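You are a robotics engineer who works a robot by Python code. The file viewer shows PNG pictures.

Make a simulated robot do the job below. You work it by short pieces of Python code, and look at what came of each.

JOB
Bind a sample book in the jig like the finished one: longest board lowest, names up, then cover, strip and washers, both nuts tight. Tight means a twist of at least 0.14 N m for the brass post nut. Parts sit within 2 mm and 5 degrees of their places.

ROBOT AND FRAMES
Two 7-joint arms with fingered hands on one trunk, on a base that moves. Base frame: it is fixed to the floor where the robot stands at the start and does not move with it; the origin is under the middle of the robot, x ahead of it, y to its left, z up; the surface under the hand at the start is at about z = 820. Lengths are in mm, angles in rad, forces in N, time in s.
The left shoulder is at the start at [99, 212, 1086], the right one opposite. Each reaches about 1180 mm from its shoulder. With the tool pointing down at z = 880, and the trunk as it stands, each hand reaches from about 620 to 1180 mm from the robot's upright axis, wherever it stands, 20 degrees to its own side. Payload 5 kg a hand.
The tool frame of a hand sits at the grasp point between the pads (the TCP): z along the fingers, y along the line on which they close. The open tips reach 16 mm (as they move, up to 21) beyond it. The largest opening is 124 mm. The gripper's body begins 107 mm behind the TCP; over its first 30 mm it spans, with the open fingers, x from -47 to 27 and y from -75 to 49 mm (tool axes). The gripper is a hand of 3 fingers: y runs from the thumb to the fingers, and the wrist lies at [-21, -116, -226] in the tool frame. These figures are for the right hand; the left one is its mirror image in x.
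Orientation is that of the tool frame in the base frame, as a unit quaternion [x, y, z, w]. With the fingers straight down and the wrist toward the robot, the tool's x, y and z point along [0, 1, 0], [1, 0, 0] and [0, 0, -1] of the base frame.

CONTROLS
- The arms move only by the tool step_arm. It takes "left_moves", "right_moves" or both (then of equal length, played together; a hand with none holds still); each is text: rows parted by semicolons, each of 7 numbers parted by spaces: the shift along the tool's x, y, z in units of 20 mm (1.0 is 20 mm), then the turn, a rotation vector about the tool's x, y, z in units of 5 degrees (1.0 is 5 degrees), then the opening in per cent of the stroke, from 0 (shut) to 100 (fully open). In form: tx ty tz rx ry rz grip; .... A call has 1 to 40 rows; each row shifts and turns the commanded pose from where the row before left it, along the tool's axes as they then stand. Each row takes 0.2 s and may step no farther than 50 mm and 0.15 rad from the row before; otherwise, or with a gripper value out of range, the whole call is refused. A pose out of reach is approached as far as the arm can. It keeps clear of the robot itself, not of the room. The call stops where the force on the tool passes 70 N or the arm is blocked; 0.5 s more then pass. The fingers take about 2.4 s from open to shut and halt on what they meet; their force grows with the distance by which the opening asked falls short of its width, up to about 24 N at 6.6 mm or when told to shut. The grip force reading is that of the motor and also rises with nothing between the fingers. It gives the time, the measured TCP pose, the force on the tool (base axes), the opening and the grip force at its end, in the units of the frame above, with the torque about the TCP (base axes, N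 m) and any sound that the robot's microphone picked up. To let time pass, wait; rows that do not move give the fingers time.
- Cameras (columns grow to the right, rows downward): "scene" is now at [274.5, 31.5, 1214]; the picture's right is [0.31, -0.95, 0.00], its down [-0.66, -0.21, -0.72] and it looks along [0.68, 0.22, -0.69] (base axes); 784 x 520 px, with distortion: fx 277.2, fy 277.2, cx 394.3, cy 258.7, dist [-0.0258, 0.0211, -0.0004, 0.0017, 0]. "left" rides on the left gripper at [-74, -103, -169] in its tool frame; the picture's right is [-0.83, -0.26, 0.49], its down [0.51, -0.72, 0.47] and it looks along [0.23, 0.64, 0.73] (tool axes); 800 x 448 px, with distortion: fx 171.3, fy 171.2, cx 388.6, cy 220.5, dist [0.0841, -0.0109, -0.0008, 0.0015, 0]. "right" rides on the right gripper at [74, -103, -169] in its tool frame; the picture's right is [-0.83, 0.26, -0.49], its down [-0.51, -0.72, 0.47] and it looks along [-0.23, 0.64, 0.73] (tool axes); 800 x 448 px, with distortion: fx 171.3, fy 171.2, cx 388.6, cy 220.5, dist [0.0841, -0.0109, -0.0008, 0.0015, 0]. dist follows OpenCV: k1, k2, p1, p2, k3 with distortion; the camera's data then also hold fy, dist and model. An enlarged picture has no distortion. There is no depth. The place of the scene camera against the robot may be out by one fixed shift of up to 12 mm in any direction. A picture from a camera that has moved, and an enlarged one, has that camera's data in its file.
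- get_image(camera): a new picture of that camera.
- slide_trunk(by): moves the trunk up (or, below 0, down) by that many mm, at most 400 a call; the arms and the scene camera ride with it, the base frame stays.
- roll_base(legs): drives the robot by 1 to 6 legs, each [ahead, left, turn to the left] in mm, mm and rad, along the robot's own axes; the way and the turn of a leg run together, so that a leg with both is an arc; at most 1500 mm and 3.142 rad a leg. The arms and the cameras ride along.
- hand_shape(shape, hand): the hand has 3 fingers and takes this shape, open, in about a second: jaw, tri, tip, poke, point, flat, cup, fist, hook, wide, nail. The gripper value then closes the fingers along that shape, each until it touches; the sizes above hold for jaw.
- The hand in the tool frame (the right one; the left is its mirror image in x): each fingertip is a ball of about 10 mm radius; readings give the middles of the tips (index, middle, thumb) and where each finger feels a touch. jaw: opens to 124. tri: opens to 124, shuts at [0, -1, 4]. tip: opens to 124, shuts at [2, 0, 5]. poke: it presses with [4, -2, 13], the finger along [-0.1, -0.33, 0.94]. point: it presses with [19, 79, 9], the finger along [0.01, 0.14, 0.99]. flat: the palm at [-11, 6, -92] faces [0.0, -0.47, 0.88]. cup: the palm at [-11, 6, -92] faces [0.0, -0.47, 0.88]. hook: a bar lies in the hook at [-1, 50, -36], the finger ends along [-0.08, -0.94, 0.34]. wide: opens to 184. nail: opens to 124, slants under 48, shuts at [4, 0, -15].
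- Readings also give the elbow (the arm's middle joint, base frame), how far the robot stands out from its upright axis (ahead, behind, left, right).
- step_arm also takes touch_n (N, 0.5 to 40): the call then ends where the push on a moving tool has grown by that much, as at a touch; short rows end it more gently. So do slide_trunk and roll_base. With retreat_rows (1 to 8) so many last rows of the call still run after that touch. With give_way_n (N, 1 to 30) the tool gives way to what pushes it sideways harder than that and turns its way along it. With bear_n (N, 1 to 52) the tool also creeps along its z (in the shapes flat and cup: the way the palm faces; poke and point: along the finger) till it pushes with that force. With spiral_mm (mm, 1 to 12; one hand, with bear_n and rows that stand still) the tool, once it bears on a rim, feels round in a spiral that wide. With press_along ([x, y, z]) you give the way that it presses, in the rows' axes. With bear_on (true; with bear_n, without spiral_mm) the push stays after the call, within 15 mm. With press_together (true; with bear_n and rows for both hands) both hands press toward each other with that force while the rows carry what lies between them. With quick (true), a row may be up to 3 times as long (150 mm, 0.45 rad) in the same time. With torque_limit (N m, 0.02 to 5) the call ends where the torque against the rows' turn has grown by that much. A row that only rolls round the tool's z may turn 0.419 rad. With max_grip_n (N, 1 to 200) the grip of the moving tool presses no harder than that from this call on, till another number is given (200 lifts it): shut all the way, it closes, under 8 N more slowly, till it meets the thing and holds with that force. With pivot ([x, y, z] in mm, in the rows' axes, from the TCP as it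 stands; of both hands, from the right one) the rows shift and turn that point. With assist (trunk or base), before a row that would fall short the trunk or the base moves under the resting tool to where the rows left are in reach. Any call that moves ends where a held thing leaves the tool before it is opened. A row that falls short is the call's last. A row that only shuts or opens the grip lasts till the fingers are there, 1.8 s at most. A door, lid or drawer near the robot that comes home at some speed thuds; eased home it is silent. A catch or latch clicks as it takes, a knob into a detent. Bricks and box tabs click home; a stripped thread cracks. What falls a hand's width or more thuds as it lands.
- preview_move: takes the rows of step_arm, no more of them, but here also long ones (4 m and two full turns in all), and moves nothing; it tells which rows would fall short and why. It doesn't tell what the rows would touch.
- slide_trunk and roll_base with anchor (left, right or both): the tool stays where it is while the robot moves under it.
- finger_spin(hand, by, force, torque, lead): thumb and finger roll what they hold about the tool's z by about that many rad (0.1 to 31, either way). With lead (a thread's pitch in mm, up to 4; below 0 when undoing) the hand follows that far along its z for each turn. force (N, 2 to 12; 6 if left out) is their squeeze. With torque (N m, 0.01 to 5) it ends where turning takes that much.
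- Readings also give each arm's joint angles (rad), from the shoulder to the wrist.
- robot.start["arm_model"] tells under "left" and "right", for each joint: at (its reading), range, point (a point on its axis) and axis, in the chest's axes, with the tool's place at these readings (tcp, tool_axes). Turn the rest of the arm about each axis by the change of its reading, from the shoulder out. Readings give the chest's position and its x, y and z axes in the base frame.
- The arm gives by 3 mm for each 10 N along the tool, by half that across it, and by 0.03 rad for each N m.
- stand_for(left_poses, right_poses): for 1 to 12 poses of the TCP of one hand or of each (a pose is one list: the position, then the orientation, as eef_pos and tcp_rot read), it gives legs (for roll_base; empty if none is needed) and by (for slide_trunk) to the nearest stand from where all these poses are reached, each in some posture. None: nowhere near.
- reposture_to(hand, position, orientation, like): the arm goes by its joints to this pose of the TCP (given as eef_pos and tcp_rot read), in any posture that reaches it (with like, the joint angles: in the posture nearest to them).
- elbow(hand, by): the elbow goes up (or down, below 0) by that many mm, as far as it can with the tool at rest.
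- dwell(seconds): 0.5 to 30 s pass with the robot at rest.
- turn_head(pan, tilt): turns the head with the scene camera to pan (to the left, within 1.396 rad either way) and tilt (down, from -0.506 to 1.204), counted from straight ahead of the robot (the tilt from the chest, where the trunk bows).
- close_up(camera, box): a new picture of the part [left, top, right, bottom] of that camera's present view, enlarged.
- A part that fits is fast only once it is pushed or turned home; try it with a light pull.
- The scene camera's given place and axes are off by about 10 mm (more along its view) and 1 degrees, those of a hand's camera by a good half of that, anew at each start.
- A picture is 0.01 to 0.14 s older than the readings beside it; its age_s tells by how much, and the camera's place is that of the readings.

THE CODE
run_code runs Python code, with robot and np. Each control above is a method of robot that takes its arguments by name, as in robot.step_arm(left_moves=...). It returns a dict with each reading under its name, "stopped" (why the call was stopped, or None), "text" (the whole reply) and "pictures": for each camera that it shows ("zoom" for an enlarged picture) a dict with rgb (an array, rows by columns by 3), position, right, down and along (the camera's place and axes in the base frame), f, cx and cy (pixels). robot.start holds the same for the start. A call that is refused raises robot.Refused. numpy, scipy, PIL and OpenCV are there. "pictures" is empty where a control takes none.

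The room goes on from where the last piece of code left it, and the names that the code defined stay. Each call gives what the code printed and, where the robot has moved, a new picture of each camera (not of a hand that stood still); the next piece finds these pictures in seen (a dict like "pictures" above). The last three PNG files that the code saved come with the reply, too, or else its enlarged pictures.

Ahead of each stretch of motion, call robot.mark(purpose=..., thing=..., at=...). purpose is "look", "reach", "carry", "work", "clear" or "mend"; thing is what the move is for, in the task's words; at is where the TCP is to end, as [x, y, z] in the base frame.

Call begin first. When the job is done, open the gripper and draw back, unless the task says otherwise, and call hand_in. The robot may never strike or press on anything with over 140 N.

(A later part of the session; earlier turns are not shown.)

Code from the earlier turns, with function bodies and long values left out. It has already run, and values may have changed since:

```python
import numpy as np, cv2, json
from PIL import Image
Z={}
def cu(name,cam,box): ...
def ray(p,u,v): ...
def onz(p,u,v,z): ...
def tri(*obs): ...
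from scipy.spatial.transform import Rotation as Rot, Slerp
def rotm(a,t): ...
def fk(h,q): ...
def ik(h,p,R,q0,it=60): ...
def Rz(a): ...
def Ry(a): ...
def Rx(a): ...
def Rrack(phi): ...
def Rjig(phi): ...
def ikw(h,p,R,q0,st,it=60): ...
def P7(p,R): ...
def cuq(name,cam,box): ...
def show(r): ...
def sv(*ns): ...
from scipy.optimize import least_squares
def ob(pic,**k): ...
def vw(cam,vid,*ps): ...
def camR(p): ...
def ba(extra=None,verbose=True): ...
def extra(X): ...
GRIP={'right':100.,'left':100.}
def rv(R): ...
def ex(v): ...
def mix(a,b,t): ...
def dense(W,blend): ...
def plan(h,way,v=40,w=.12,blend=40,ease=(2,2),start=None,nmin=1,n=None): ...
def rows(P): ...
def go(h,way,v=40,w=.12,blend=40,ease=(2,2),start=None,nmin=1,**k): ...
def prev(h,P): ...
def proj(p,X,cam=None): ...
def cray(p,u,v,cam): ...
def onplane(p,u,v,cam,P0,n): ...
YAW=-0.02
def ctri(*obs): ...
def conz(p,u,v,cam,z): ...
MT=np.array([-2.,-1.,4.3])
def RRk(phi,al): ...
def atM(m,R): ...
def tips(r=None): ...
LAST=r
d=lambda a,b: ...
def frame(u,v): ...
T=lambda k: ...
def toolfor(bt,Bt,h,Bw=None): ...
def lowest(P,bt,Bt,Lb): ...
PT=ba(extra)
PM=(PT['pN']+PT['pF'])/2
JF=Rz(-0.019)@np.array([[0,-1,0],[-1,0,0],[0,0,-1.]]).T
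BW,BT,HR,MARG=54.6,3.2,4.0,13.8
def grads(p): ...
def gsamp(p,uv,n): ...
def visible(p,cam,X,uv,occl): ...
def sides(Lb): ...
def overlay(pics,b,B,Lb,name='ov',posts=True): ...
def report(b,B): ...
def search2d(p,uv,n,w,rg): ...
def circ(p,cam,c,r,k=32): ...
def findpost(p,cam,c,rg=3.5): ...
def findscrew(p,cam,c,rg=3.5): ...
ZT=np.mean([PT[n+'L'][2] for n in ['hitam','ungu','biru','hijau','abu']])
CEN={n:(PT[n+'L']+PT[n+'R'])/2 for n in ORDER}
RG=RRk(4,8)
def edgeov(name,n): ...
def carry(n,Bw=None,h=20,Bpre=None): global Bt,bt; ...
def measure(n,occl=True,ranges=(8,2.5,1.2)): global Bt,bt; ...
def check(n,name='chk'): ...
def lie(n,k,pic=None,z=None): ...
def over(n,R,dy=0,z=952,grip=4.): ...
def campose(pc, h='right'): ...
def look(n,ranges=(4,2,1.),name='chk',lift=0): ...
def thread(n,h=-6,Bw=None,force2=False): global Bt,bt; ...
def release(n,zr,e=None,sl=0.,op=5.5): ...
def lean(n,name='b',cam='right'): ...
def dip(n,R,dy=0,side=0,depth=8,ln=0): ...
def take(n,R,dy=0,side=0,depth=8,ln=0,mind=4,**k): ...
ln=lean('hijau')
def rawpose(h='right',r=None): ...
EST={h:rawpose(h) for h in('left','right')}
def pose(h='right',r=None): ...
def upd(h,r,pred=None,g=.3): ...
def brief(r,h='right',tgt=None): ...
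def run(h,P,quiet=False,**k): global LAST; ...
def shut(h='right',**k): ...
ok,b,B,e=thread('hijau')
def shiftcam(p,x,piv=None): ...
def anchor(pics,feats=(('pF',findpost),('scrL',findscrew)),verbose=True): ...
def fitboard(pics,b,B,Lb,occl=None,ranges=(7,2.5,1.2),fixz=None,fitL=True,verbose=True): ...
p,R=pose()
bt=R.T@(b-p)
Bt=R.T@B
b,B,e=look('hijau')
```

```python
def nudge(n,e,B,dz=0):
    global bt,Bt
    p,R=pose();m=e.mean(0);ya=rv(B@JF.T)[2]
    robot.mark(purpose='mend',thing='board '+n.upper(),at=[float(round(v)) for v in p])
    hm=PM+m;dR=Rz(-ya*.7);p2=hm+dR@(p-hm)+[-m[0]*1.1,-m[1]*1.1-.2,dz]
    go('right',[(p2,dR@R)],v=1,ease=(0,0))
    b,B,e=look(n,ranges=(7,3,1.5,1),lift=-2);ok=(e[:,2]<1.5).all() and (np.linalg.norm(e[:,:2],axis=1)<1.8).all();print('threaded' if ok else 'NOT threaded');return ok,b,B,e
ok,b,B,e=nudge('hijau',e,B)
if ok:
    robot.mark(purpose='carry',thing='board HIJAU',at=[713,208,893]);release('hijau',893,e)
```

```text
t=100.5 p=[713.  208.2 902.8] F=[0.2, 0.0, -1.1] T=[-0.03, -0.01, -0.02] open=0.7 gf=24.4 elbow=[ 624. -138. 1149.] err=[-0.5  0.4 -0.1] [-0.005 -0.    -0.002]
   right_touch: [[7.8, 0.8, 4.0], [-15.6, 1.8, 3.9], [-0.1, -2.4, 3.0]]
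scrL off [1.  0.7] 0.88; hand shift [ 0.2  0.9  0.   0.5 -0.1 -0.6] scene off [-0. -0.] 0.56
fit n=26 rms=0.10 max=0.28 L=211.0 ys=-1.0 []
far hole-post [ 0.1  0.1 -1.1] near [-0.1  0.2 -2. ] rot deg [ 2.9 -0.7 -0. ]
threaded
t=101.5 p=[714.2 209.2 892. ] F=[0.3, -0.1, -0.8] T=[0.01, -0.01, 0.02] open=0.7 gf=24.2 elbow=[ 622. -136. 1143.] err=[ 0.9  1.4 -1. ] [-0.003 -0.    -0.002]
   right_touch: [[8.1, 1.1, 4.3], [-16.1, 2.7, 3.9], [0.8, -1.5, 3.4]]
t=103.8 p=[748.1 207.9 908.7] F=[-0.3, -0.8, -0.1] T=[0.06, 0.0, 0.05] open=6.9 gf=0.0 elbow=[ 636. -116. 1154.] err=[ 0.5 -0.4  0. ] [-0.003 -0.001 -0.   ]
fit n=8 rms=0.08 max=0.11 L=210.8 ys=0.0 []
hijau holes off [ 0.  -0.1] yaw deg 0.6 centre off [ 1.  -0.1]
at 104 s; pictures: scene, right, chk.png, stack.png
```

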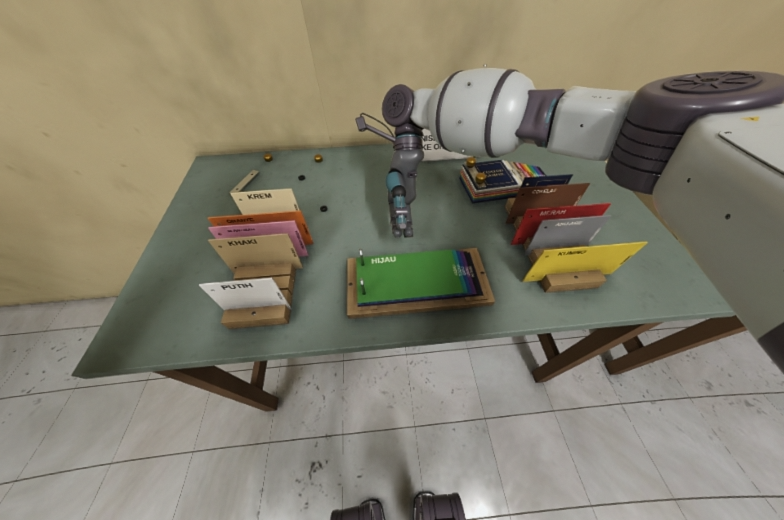

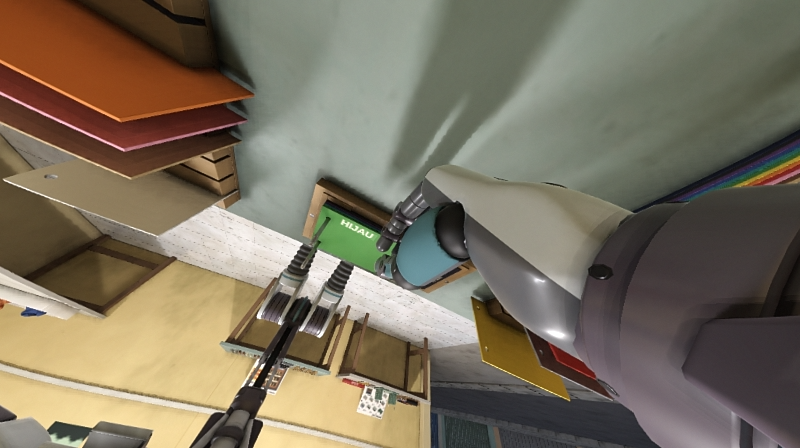

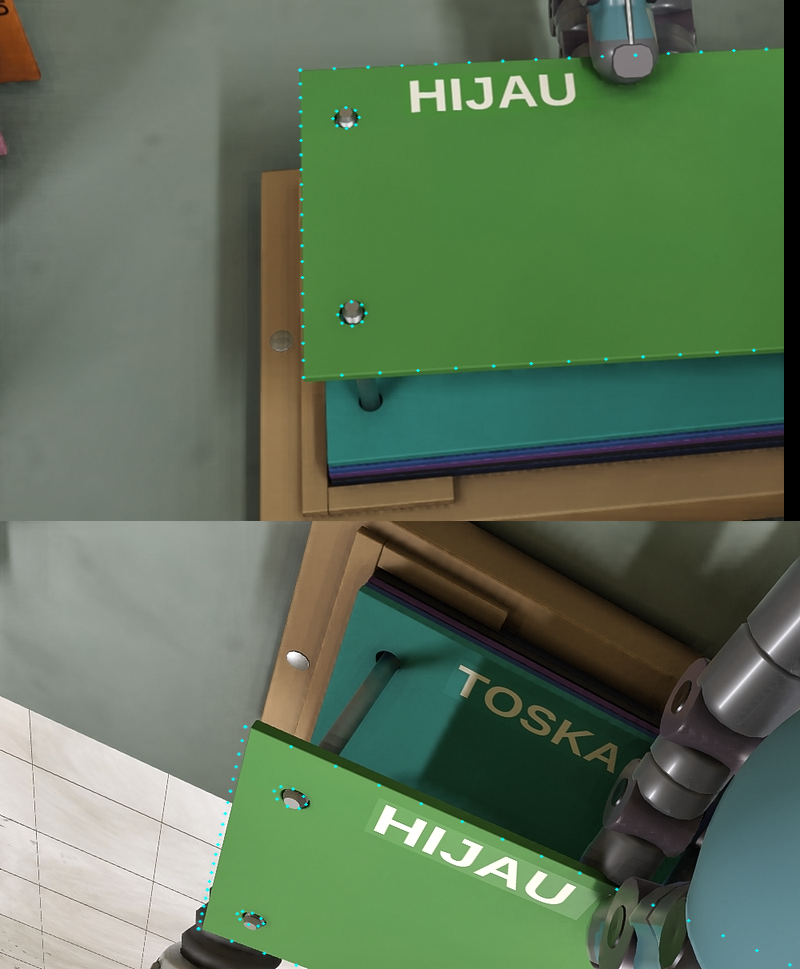

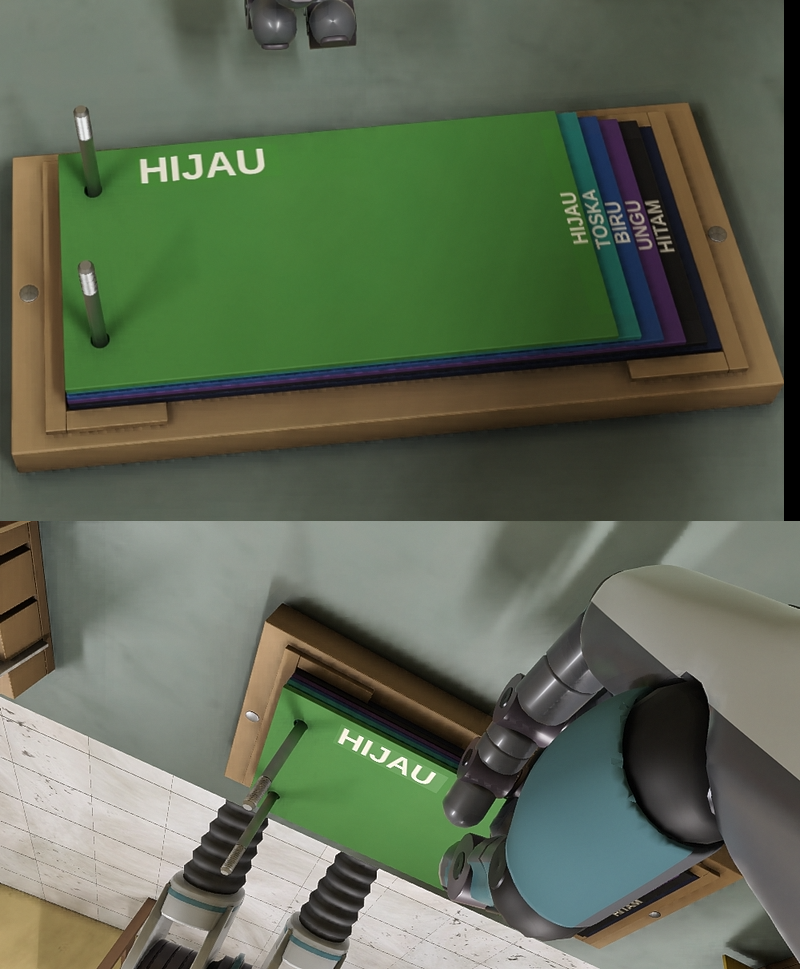

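```python
def slean(n):
    cuq('e','scene',[170,180,335,335] if CEN[n][1]>200 else [490,170,660,300]);return lean(n,'e','scene')
def over(n,R,dy=0,z=952,grip=4.,ln=0):
    c=CEN[n].copy();c[1]+=dy;c[0]+=ln-YAW*dy;p,R0=pose();s=1 if c[1]>200 else -1
    P=plan('right',[((p[0]+8,p[1]+s*25,max(975,p[2]+50)),R0,grip),(atM((c[0],c[1],1005),R),R),(atM((c[0],c[1],z),R),R)],v=42,w=.13,blend=45)
    P=[P[0]]+[(a,b_,grip) for a,b_,_ in P[1:]]
    t=robot.preview_move(right_moves=rows(P))['text']
    if not t.startswith('every row'): print(t);return None
    robot.mark(purpose='reach',thing='board '+n.upper() if n!='cover' else 'cover',at=[float(round(c[0])),float(round(c[1])),932.])
    r=run('right',P);cuq('b','right',[270,170,500,340]);return r
def anchor(pics,feats=(('pF',findpost),('scrL',findscrew)),verbose=True):
    p=[q for q,c in pics if c=='right'][-1];F=[];piv=pose()[0]
    for k,fn in feats:
        u,d,g=fn(p,'right',PT[k],4.5);F.append((PT[k],u))
        if verbose: print(k,'off',d.round(1),round(g,2),end='; ')
    s=least_squares(lambda x:np.r_[np.concatenate([(proj(shiftcam(p,x,piv),X,'right')[0]-u)/1. for X,u in F]),x[:3]/1.3,x[3:]/4.],np.zeros(6),loss='soft_l1')
    ps=[q for q,c in pics if c=='scene'][-1];u,d,g=findscrew(ps,'scene',PT['scrL'],2);d=d-[-.42,-.3]
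    if verbose: print('hand shift',s.x.round(1),'scene off',d.round(2),round(g,2))
    if g<.45 or np.abs(d).max()>1.: d=d*0
    sh=-(ps['right']*d[0]+ps['down']*d[1])*.93
    return [(shiftcam(q,s.x,piv),c) if c=='right' else (shiftcam(q,np.r_[sh,0,0,0]),c) for q,c in pics]
ls=slean('kuning')
r=over('kuning',RG,ln=ls)
if r: ln=lean('kuning')
```

```text
lean kuning -6.25 1.55
t=107.7 p=[ 631.  -137.7  958. ] F=[0.2, 0.2, 0.7] T=[-0.02, -0.01, -0.01] open=3.8 gf=0.1 elbow=[ 110. -407. 1214.] err=[0.  0.6 1.5] [ 0.001 -0.006  0.005]
lean kuning -9.25 1.54
at 108 s; pictures: scene, right, ln.png
```

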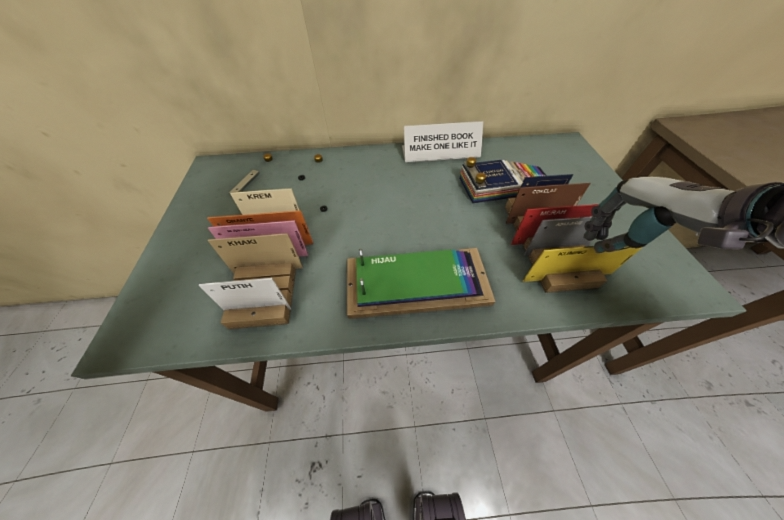

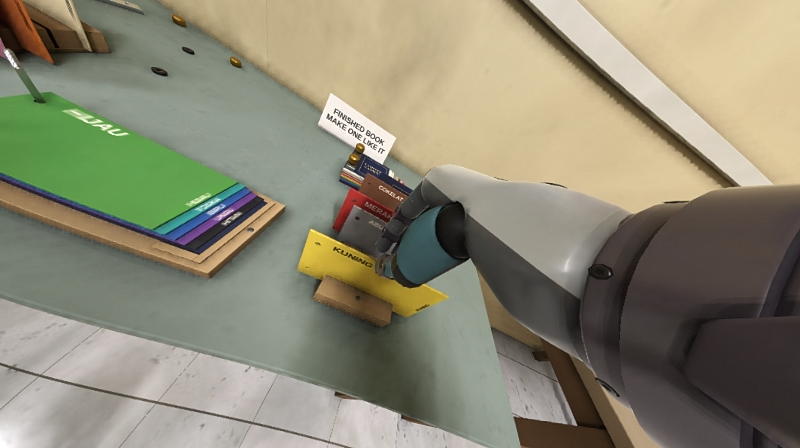

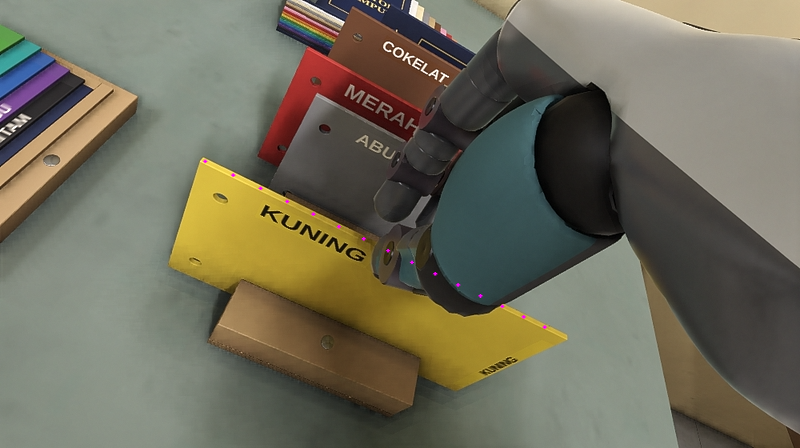

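```python
take('kuning',RG,depth=9,ln=-7.5)
```

```text
t=109.6 p=[ 636.3 -137.5  930.6] F=[0.5, -0.1, -0.4] T=[0.01, 0.0, 0.01] open=3.8 gf=0.1 elbow=[ 124. -406. 1217.] err=[ 1.3  0.8 -1.4] [ 0.001 -0.003 -0.003]
tips [[9.2, 12.5, 4.8], [-15.8, 11.7, 4.0], [0.1, -12.7, 4.2]] [array([ 648.6, -129. ,  929.2]), array([ 647.2, -153.9,  928.2]), array([ 623.4, -137.3,  925.7])]
depths [ 7.2  8.3 10.8]
t=110.3 p=[ 635.9 -137.7  930.5] F=[-0.6, 1.3, 0.6] T=[0.02, 0.0, 0.01] open=0.0 gf=23.6 elbow=[ 121. -405. 1216.] err=[ 0.5  0.4 -1.1] [ 0.001 -0.002 -0.002]
   right_mean force: [-0.23, -0.46, 0.51]
   right_touch: [[7.7, 2.6, 3.6], [-16.9, 1.7, 2.8], [0.0, -1.1, 6.0]]
rows 27 lowest edge 966 gu 86.7 depth 9.7
t=116.2 p=[708.6 217.1 931.7] F=[0.3, 0.0, -1.9] T=[0.03, -0.01, -0.03] open=0.1 gf=24.4 elbow=[ 628. -134. 1178.] err=[-1.9  1.   0.9] [ 0.002 -0.003  0.006]
   right_touch: [[9.1, 1.8, 3.8], [-15.4, 1.7, 4.6], [-0.1, -0.9, 3.6]]
tips [[8.3, 7.5, 3.4], [-15.2, 8.7, 5.2], [0.2, -9.4, 3.1]] [array([707.9, 225. , 923.4]), array([704.2, 201.7, 921.9]), array([706.1, 216.9, 940.2])]
pF off [1.3 0.3] 0.86; scrL off [0.7 0.2] 0.91; hand shift [-0.2  1.1  0.2 -1.8 -0.2  0.9] scene off [-0.09 -0.04] 0.69
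fit n=42 rms=0.12 max=0.34 L=201.4 ys=-0.2 []
far hole-post [ 1.3 -0.1 25.6] near [ 1.2  0.1 27.5] rot deg [ 2.3  1.5 -0.1]
grip in board frame [ 86.4 -45.4   1. ]
at 116 s; pictures: scene, right, ov.png
```

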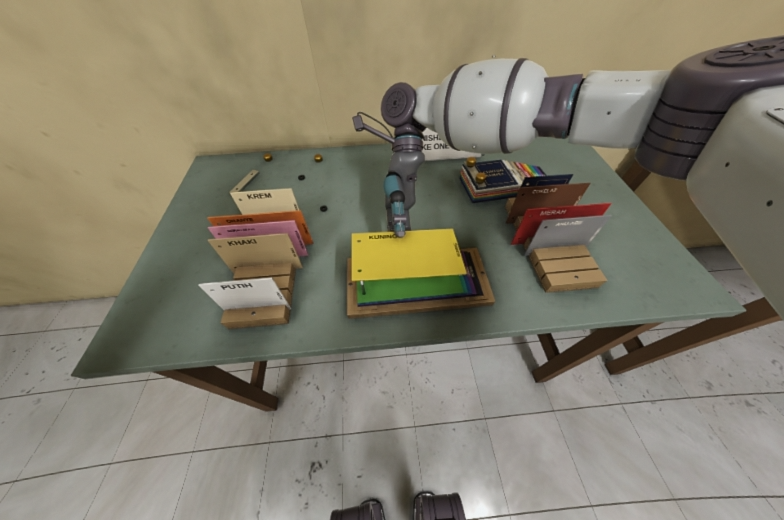

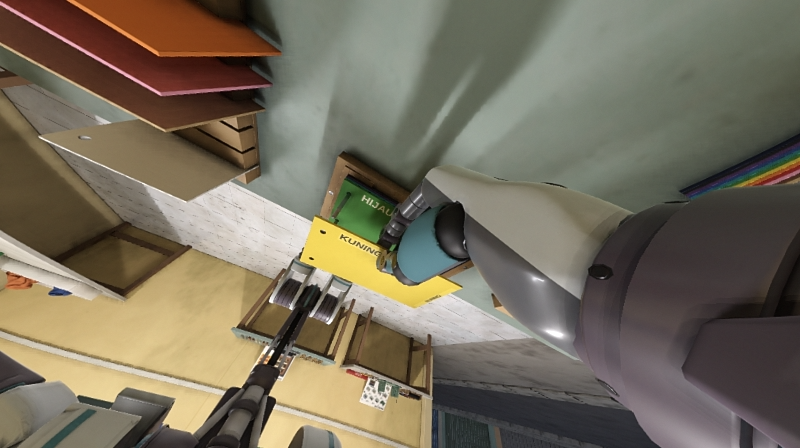

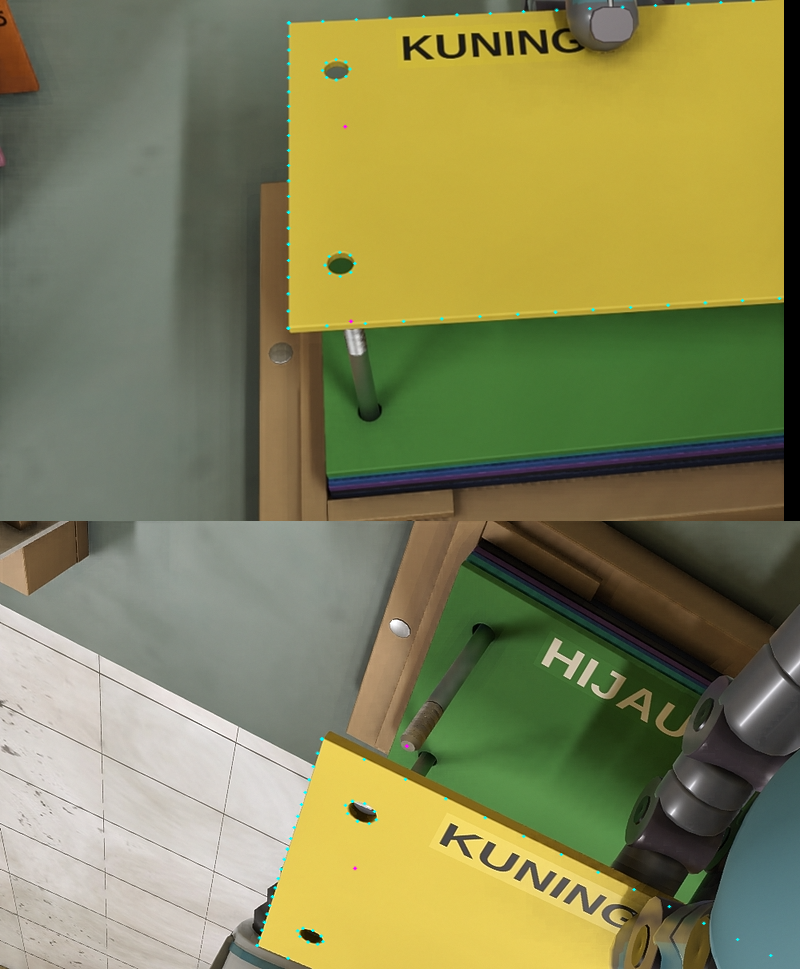

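```python
def place(n,zr,h=-6,Bw=None,force2=False):
    ok,b,B,e=thread(n,h=h,Bw=Bw,force2=force2)
    if ok: release(n,zr,e)
    return ok,b,B,e
Bt0=Bt.copy();bt0=bt.copy();print(Bt0.T,Bt0.T@(MT-bt0),LAST['chest position'])
ok,b,B,e=place('kuning',895.5)
```

```text
[[-0.998  0.034 -0.059]
 [-0.063 -0.11   0.992]
 [ 0.028  0.993  0.111]] [ 86.43  -45.419   1.04 ] [181.1, 278.7, 1234.7]
t=117.6 p=[707.7 215.8 916.9] F=[0.5, -0.6, 0.1] T=[-0.04, -0.01, 0.01] open=0.1 gf=23.8 elbow=[ 632. -132. 1181.] err=[-1.3 -0.6  0.1] [0.003 0.001 0.001]
   right_touch: [[8.2, 2.5, 4.1], [-15.4, 2.2, 4.0], [-0.1, -1.2, 4.1]]
scrL off [ 1.4 -0.6] 0.91; hand shift [-0.5  0.7  0.7  1.2  0.6  0.2] scene off [ 0.08 -0.2 ] 0.57
fit n=42 rms=0.09 max=0.21 L=201.5 ys=-0.8 []
far hole-post [ 0.6 -0.7  7.5] near [ 0.5 -0.4  7.5] rot deg [ 0.3  0.1 -0.2]
t=118.9 p=[708.2 216.4 902.5] F=[-0.3, 0.4, 0.0] T=[0.01, -0.04, 0.01] open=0.1 gf=23.9 elbow=[ 630. -130. 1174.] err=[-0.1 -0.5 -0.8] [ 0.    -0.001 -0.002]
   right_touch: [[8.8, 2.6, 4.0], [-15.5, 3.8, 4.3], [0.0, -0.2, 4.6]]
scrL off [-0.1  1.2] 0.88; hand shift [ 0.7  0.3 -0.6 -0.4 -0.6 -0.8] scene off [ 0.08 -0.04] 0.56
fit n=26 rms=0.05 max=0.19 L=201.6 ys=-0.7 []
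far hole-post [ 0.8 -0.7 -6. ] near [ 0.6 -0.4 -5.9] rot deg [ 0.1  0.1 -0.3]
threaded
t=119.8 p=[706.5 216.3 895.4] F=[0.4, -0.2, 0.9] T=[0.03, -0.01, 0.02] open=0.1 gf=24.1 elbow=[ 628. -129. 1167.] err=[-1.4 -0.7 -0.1] [ 0.    -0.001 -0.002]
   right_touch: [[9.6, 1.9, 3.2], [-16.3, 2.7, 4.2], [-0.5, -1.1, 3.8]]
t=122.1 p=[740.4 217.5 912.2] F=[-0.3, -0.4, -0.2] T=[-0.01, -0.01, -0.02] open=7.1 gf=0.1 elbow=[ 636. -109. 1176.] err=[-1.1  0.7  0.7] [ 0.002  0.003 -0.003]
fit n=8 rms=0.06 max=0.13 L=201.6 ys=0.0 []
kuning holes off [0.9 0.1] yaw deg 0.26 centre off [1.2 0.1]
at 122 s; pictures: scene, right, pre.png, chk.png, stack.png
```

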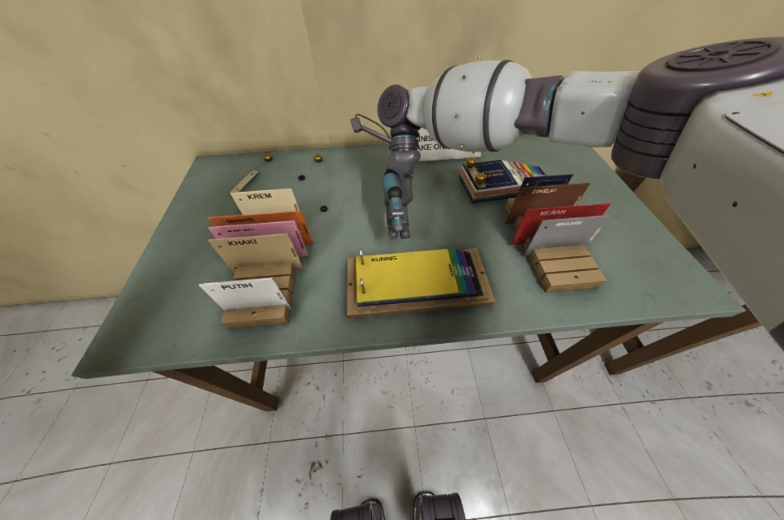

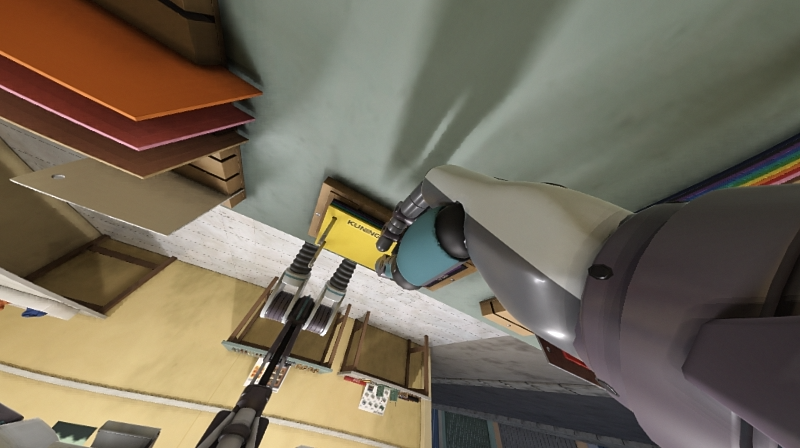

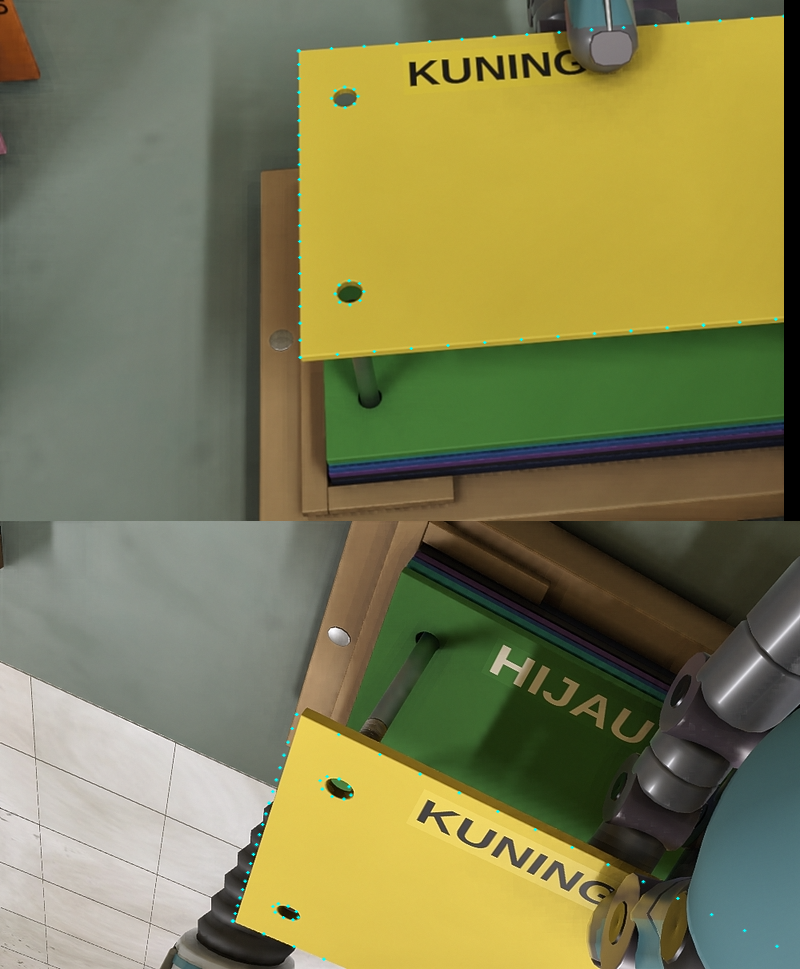

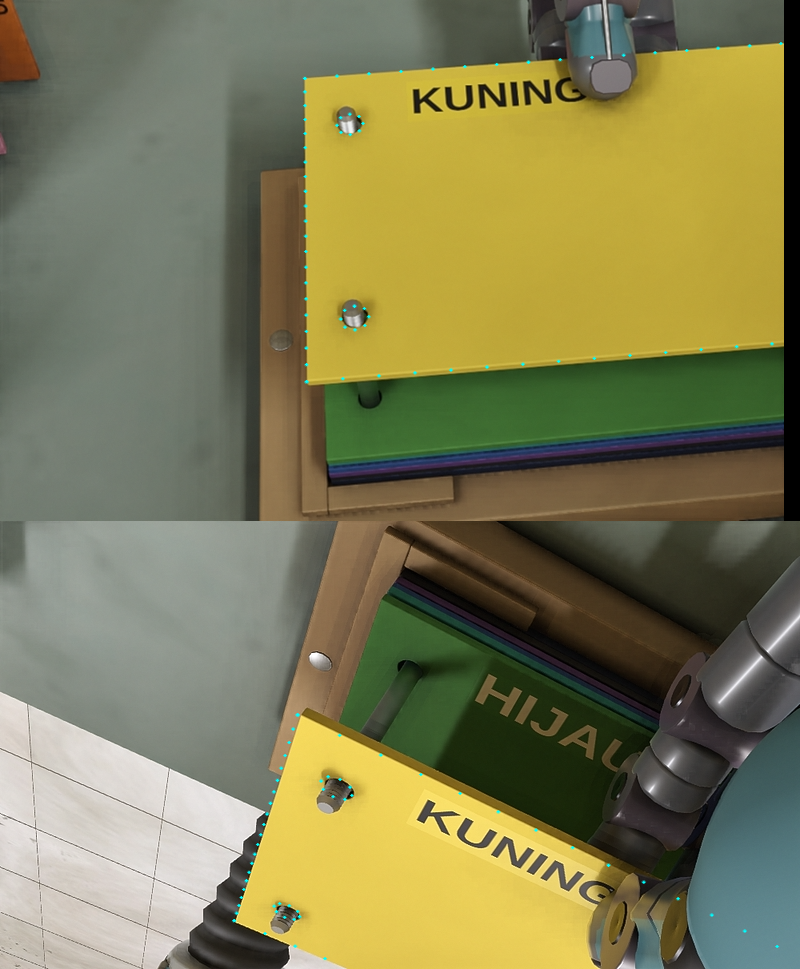

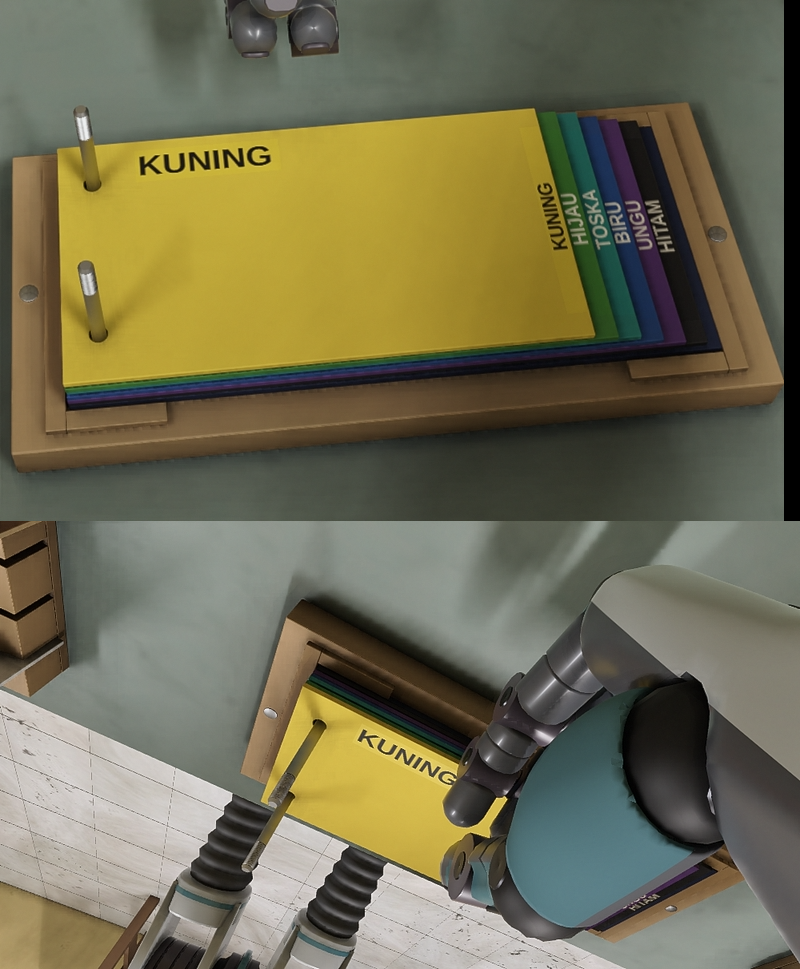

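```python
def fetch(n,dy=0,side=0,depth=9,R=None,**k):
    R=RG if R is None else R
    ls=slean(n);r=over(n,R,dy=dy,ln=ls)
    if not r: return False
    lh=lean(n)
    if abs(lh-ls)>4.5: print('cameras disagree');return False
    return take(n,R,dy=dy,side=side,depth=depth,ln=(lh+ls)/2,**k)
fetch('oranye',side=-1)
```

```text
lean oranye -5.5 1.59
t=125.9 p=[794.8 517.  956.7] F=[-0.9, -0.7, -0.8] T=[0.01, -0.02, -0.03] open=4.1 gf=0.0 elbow=[ 663.   82. 1340.] err=[-0.6  0.6  0.2] [-0.005 -0.     0.003]
lean oranye -7.0 1.6
t=127.8 p=[800.8 515.5 932.1] F=[0.0, -0.3, 0.1] T=[0.02, 0.0, 0.0] open=4.1 gf=0.0 elbow=[ 664.   82. 1326.] err=[-1.1 -0.9  0.1] [0.002 0.001 0.004]
tips [[7.9, 12.2, 5.4], [-15.4, 11.9, 5.3], [-0.3, -13.6, 3.9]] [array([814.6, 524.1, 928.9]), array([813.8, 500.8, 927.4]), array([788.7, 516.5, 926.3])]
depths [ 7.5  9.1 10.2]
t=128.6 p=[801.7 515.8 930.8] F=[-1.0, 0.3, -0.4] T=[-0.02, 0.06, 0.04] open=0.0 gf=23.8 elbow=[ 665.   82. 1327.] err=[ 0.1 -0.4 -1.2] [0.002 0.001 0.003]
   right_mean force: [-0.35, 0.09, 0.18]
   right_touch: [[8.1, 2.4, 2.7], [-15.8, 1.2, 3.0], [0.2, -2.3, 5.4]]
rows 26 lowest edge 968 gu 82.7 depth 9.3
t=134.3 p=[707.8 219.2 928.9] F=[-0.8, -0.3, -0.3] T=[0.01, 0.0, -0.02] open=0.0 gf=23.7 elbow=[ 629. -133. 1181.] err=[-1.  -1.  -0.4] [-0.005 -0.002 -0.003]
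   right_touch: [[7.3, 2.0, 4.2], [-14.3, 2.2, 3.7], [-1.1, -1.2, 3.8]]
tips [[7.5, 7.5, 4.1], [-15.0, 9.4, 5.4], [-0.8, -9.7, 3.4]] [array([705.9, 227.4, 921. ]), array([702.9, 205. , 919.7]), array([704. , 219.7, 938.5])]
pF off [ 3.1 -1. ] 0.78; scrL off [1.2 1. ] 0.93; hand shift [ -0.3   1.7   2.4  -1.9 -12.3  -0.2] scene off [ 0.08 -0.04] 0.59
fit n=42 rms=0.23 max=0.69 L=192.1 ys=0.2 [('rh', 0.7)]
far hole-post [-3.6 -0.  16.8] near [-3.7 -0.6 17.3] rot deg [-3.2  0.5  0.5]
grip in board frame [ 83.  -47.7   2.4]
at 134 s; pictures: scene, right, ln.png, ov.png
```

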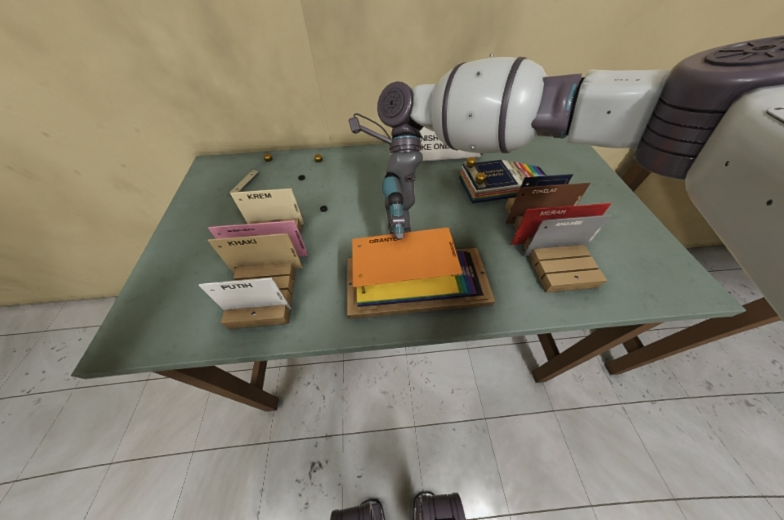

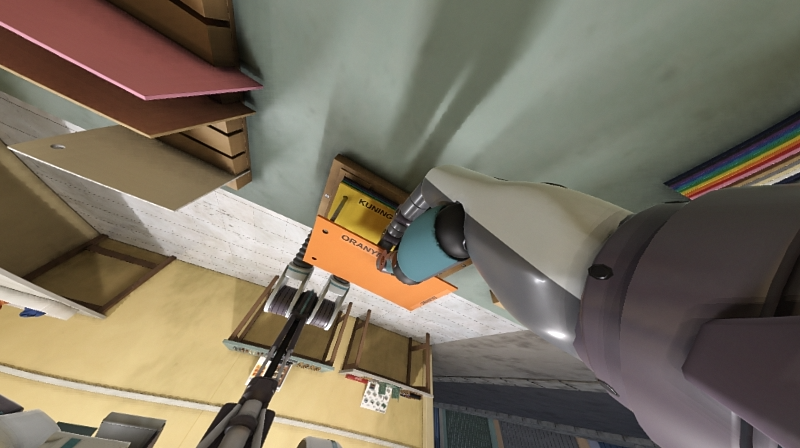

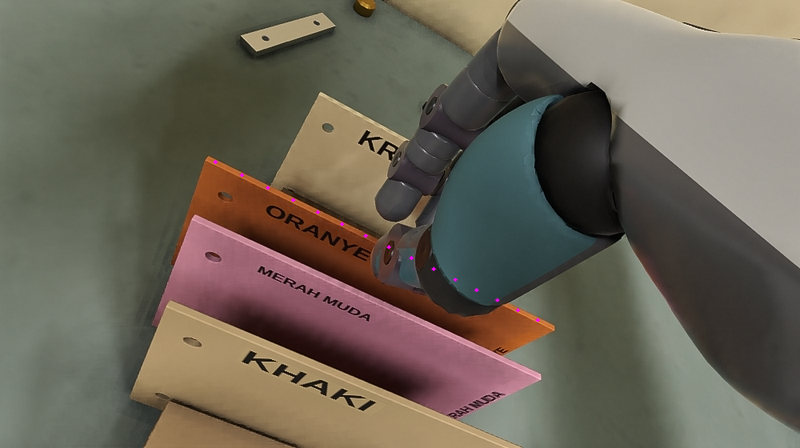

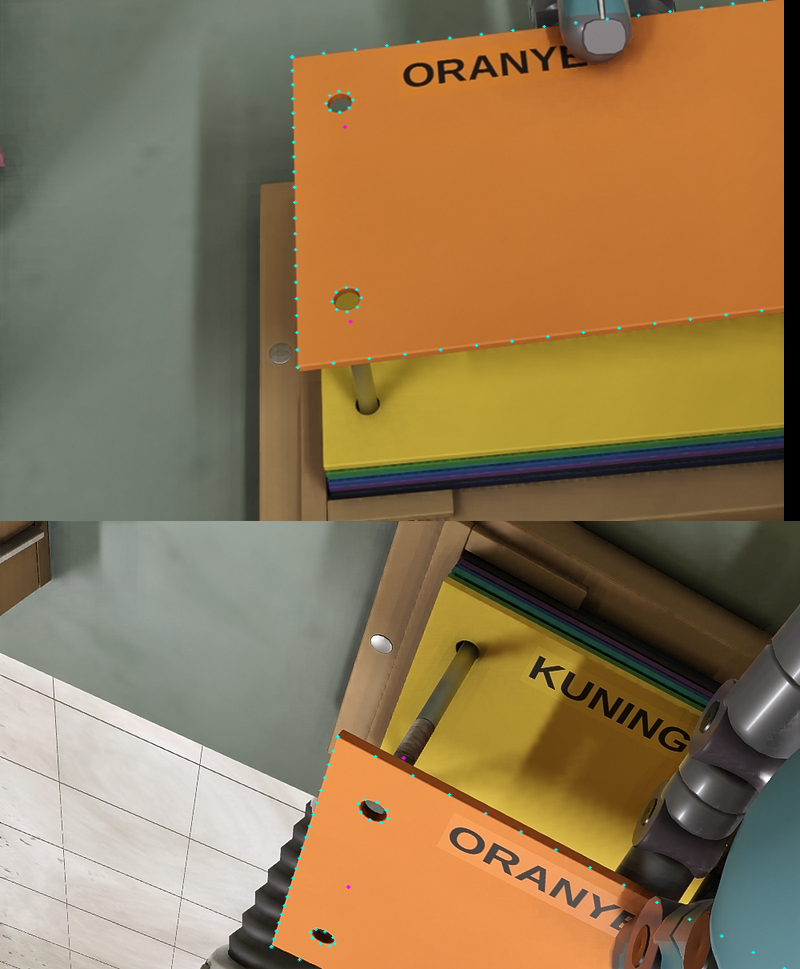

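```python
def measure(n,ranges=(9,3,1.2)):
    global bt,Bt
    b,B,e=look(n,ranges=ranges,name='ov');p,R=pose()
    bt=R.T@(b-p);Bt=R.T@B;print('grip in board frame',(Bt.T@(MT-bt)).round(1));return b,B
b,B=measure('oranye')
Bt0=frame(Bt0[:,0]+Bt[:,0],Bt0[:,1]+Bt[:,1]);bt0=MT-Bt0@np.array([85,-45.6,1.5])
ok,b,B,e=place('oranye',898.5)
```

```text
scrL off [1.2 1. ] 0.93; hand shift [ 0.3  1.2 -0.1  0.6 -0.3 -0.7] scene off [-0.08 -0.04] 0.59
fit n=42 rms=0.11 max=0.31 L=192.1 ys=-0.4 []
far hole-post [-2.5  0.  15.2] near [-2.6 -0.6 15.8] rot deg [-3.1  0.6  0.5]
grip in board frame [ 83.1 -46.6   0.8]
t=135.6 p=[711.2 218.2 918. ] F=[0.2, -0.3, 0.0] T=[0.0, -0.04, 0.02] open=0.0 gf=24.1 elbow=[ 627. -142. 1170.] err=[ 0.9 -1.5  0.8] [ 0.001  0.002 -0.001]
   right_touch: [[6.6, 1.9, 4.0], [-16.3, 1.5, 4.5], [-0.8, -0.7, 3.7]]
scrL off [0.8 1. ] 0.92; hand shift [ 0.4  0.9 -0.2  0.4 -0.3 -0.7] scene off [ 0.09 -0.03] 0.55
fit n=42 rms=0.10 max=0.35 L=192.2 ys=-0.7 []
far hole-post [ 0.9 -0.1  8.7] near [0.8 0.6 7.2] rot deg [ 0.2 -1.2 -0.5]
t=137.1 p=[709.8 218.8 902.5] F=[0.4, 0.1, -0.4] T=[0.0, -0.03, 0.01] open=0.0 gf=24.2 elbow=[ 628. -136. 1166.] err=[-0.6 -0.6 -1. ] [ 0.001 -0.002  0.002]
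   right_touch: [[6.6, 2.4, 3.4], [-16.4, 1.5, 3.9], [-0.6, -1.0, 3.7]]
scrL off [1. 1.] 0.89; hand shift [ 0.3  1.  -0.1  0.4 -0.2 -0.7] scene off [-0.08 -0.03] 0.55
fit n=26 rms=0.09 max=0.21 L=191.8 ys=-0.7 []
far hole-post [ 0.9 -0.  -5.9] near [ 0.8  0.1 -7.6] rot deg [ 0.3 -1.3 -0. ]
threaded
t=138.0 p=[710.5 219.7 897.7] F=[0.6, 0.0, -1.0] T=[0.0, -0.05, -0.02] open=0.0 gf=24.2 elbow=[ 627. -132. 1160.] err=[ 0.7  0.5 -0.8] [0.001 0.003 0.001]
   right_touch: [[7.4, 2.2, 4.1], [-16.3, 1.6, 4.0], [-0.4, -0.7, 3.6]]
t=140.3 p=[744.3 220.2 914. ] F=[0.3, -0.1, -0.4] T=[-0.02, -0.01, -0.03] open=7.6 gf=0.0 elbow=[ 636. -112. 1168.] err=[ 0.3  0.8 -0.3] [0.001 0.002 0.001]
fit n=8 rms=0.27 max=0.50 L=191.7 ys=0.0 []
oranye holes off [-0.5 -0.1] yaw deg 0.4 centre off [ 0.  -0.1]
at 140 s; pictures: scene, right, pre.png, chk.png, stack.png
```

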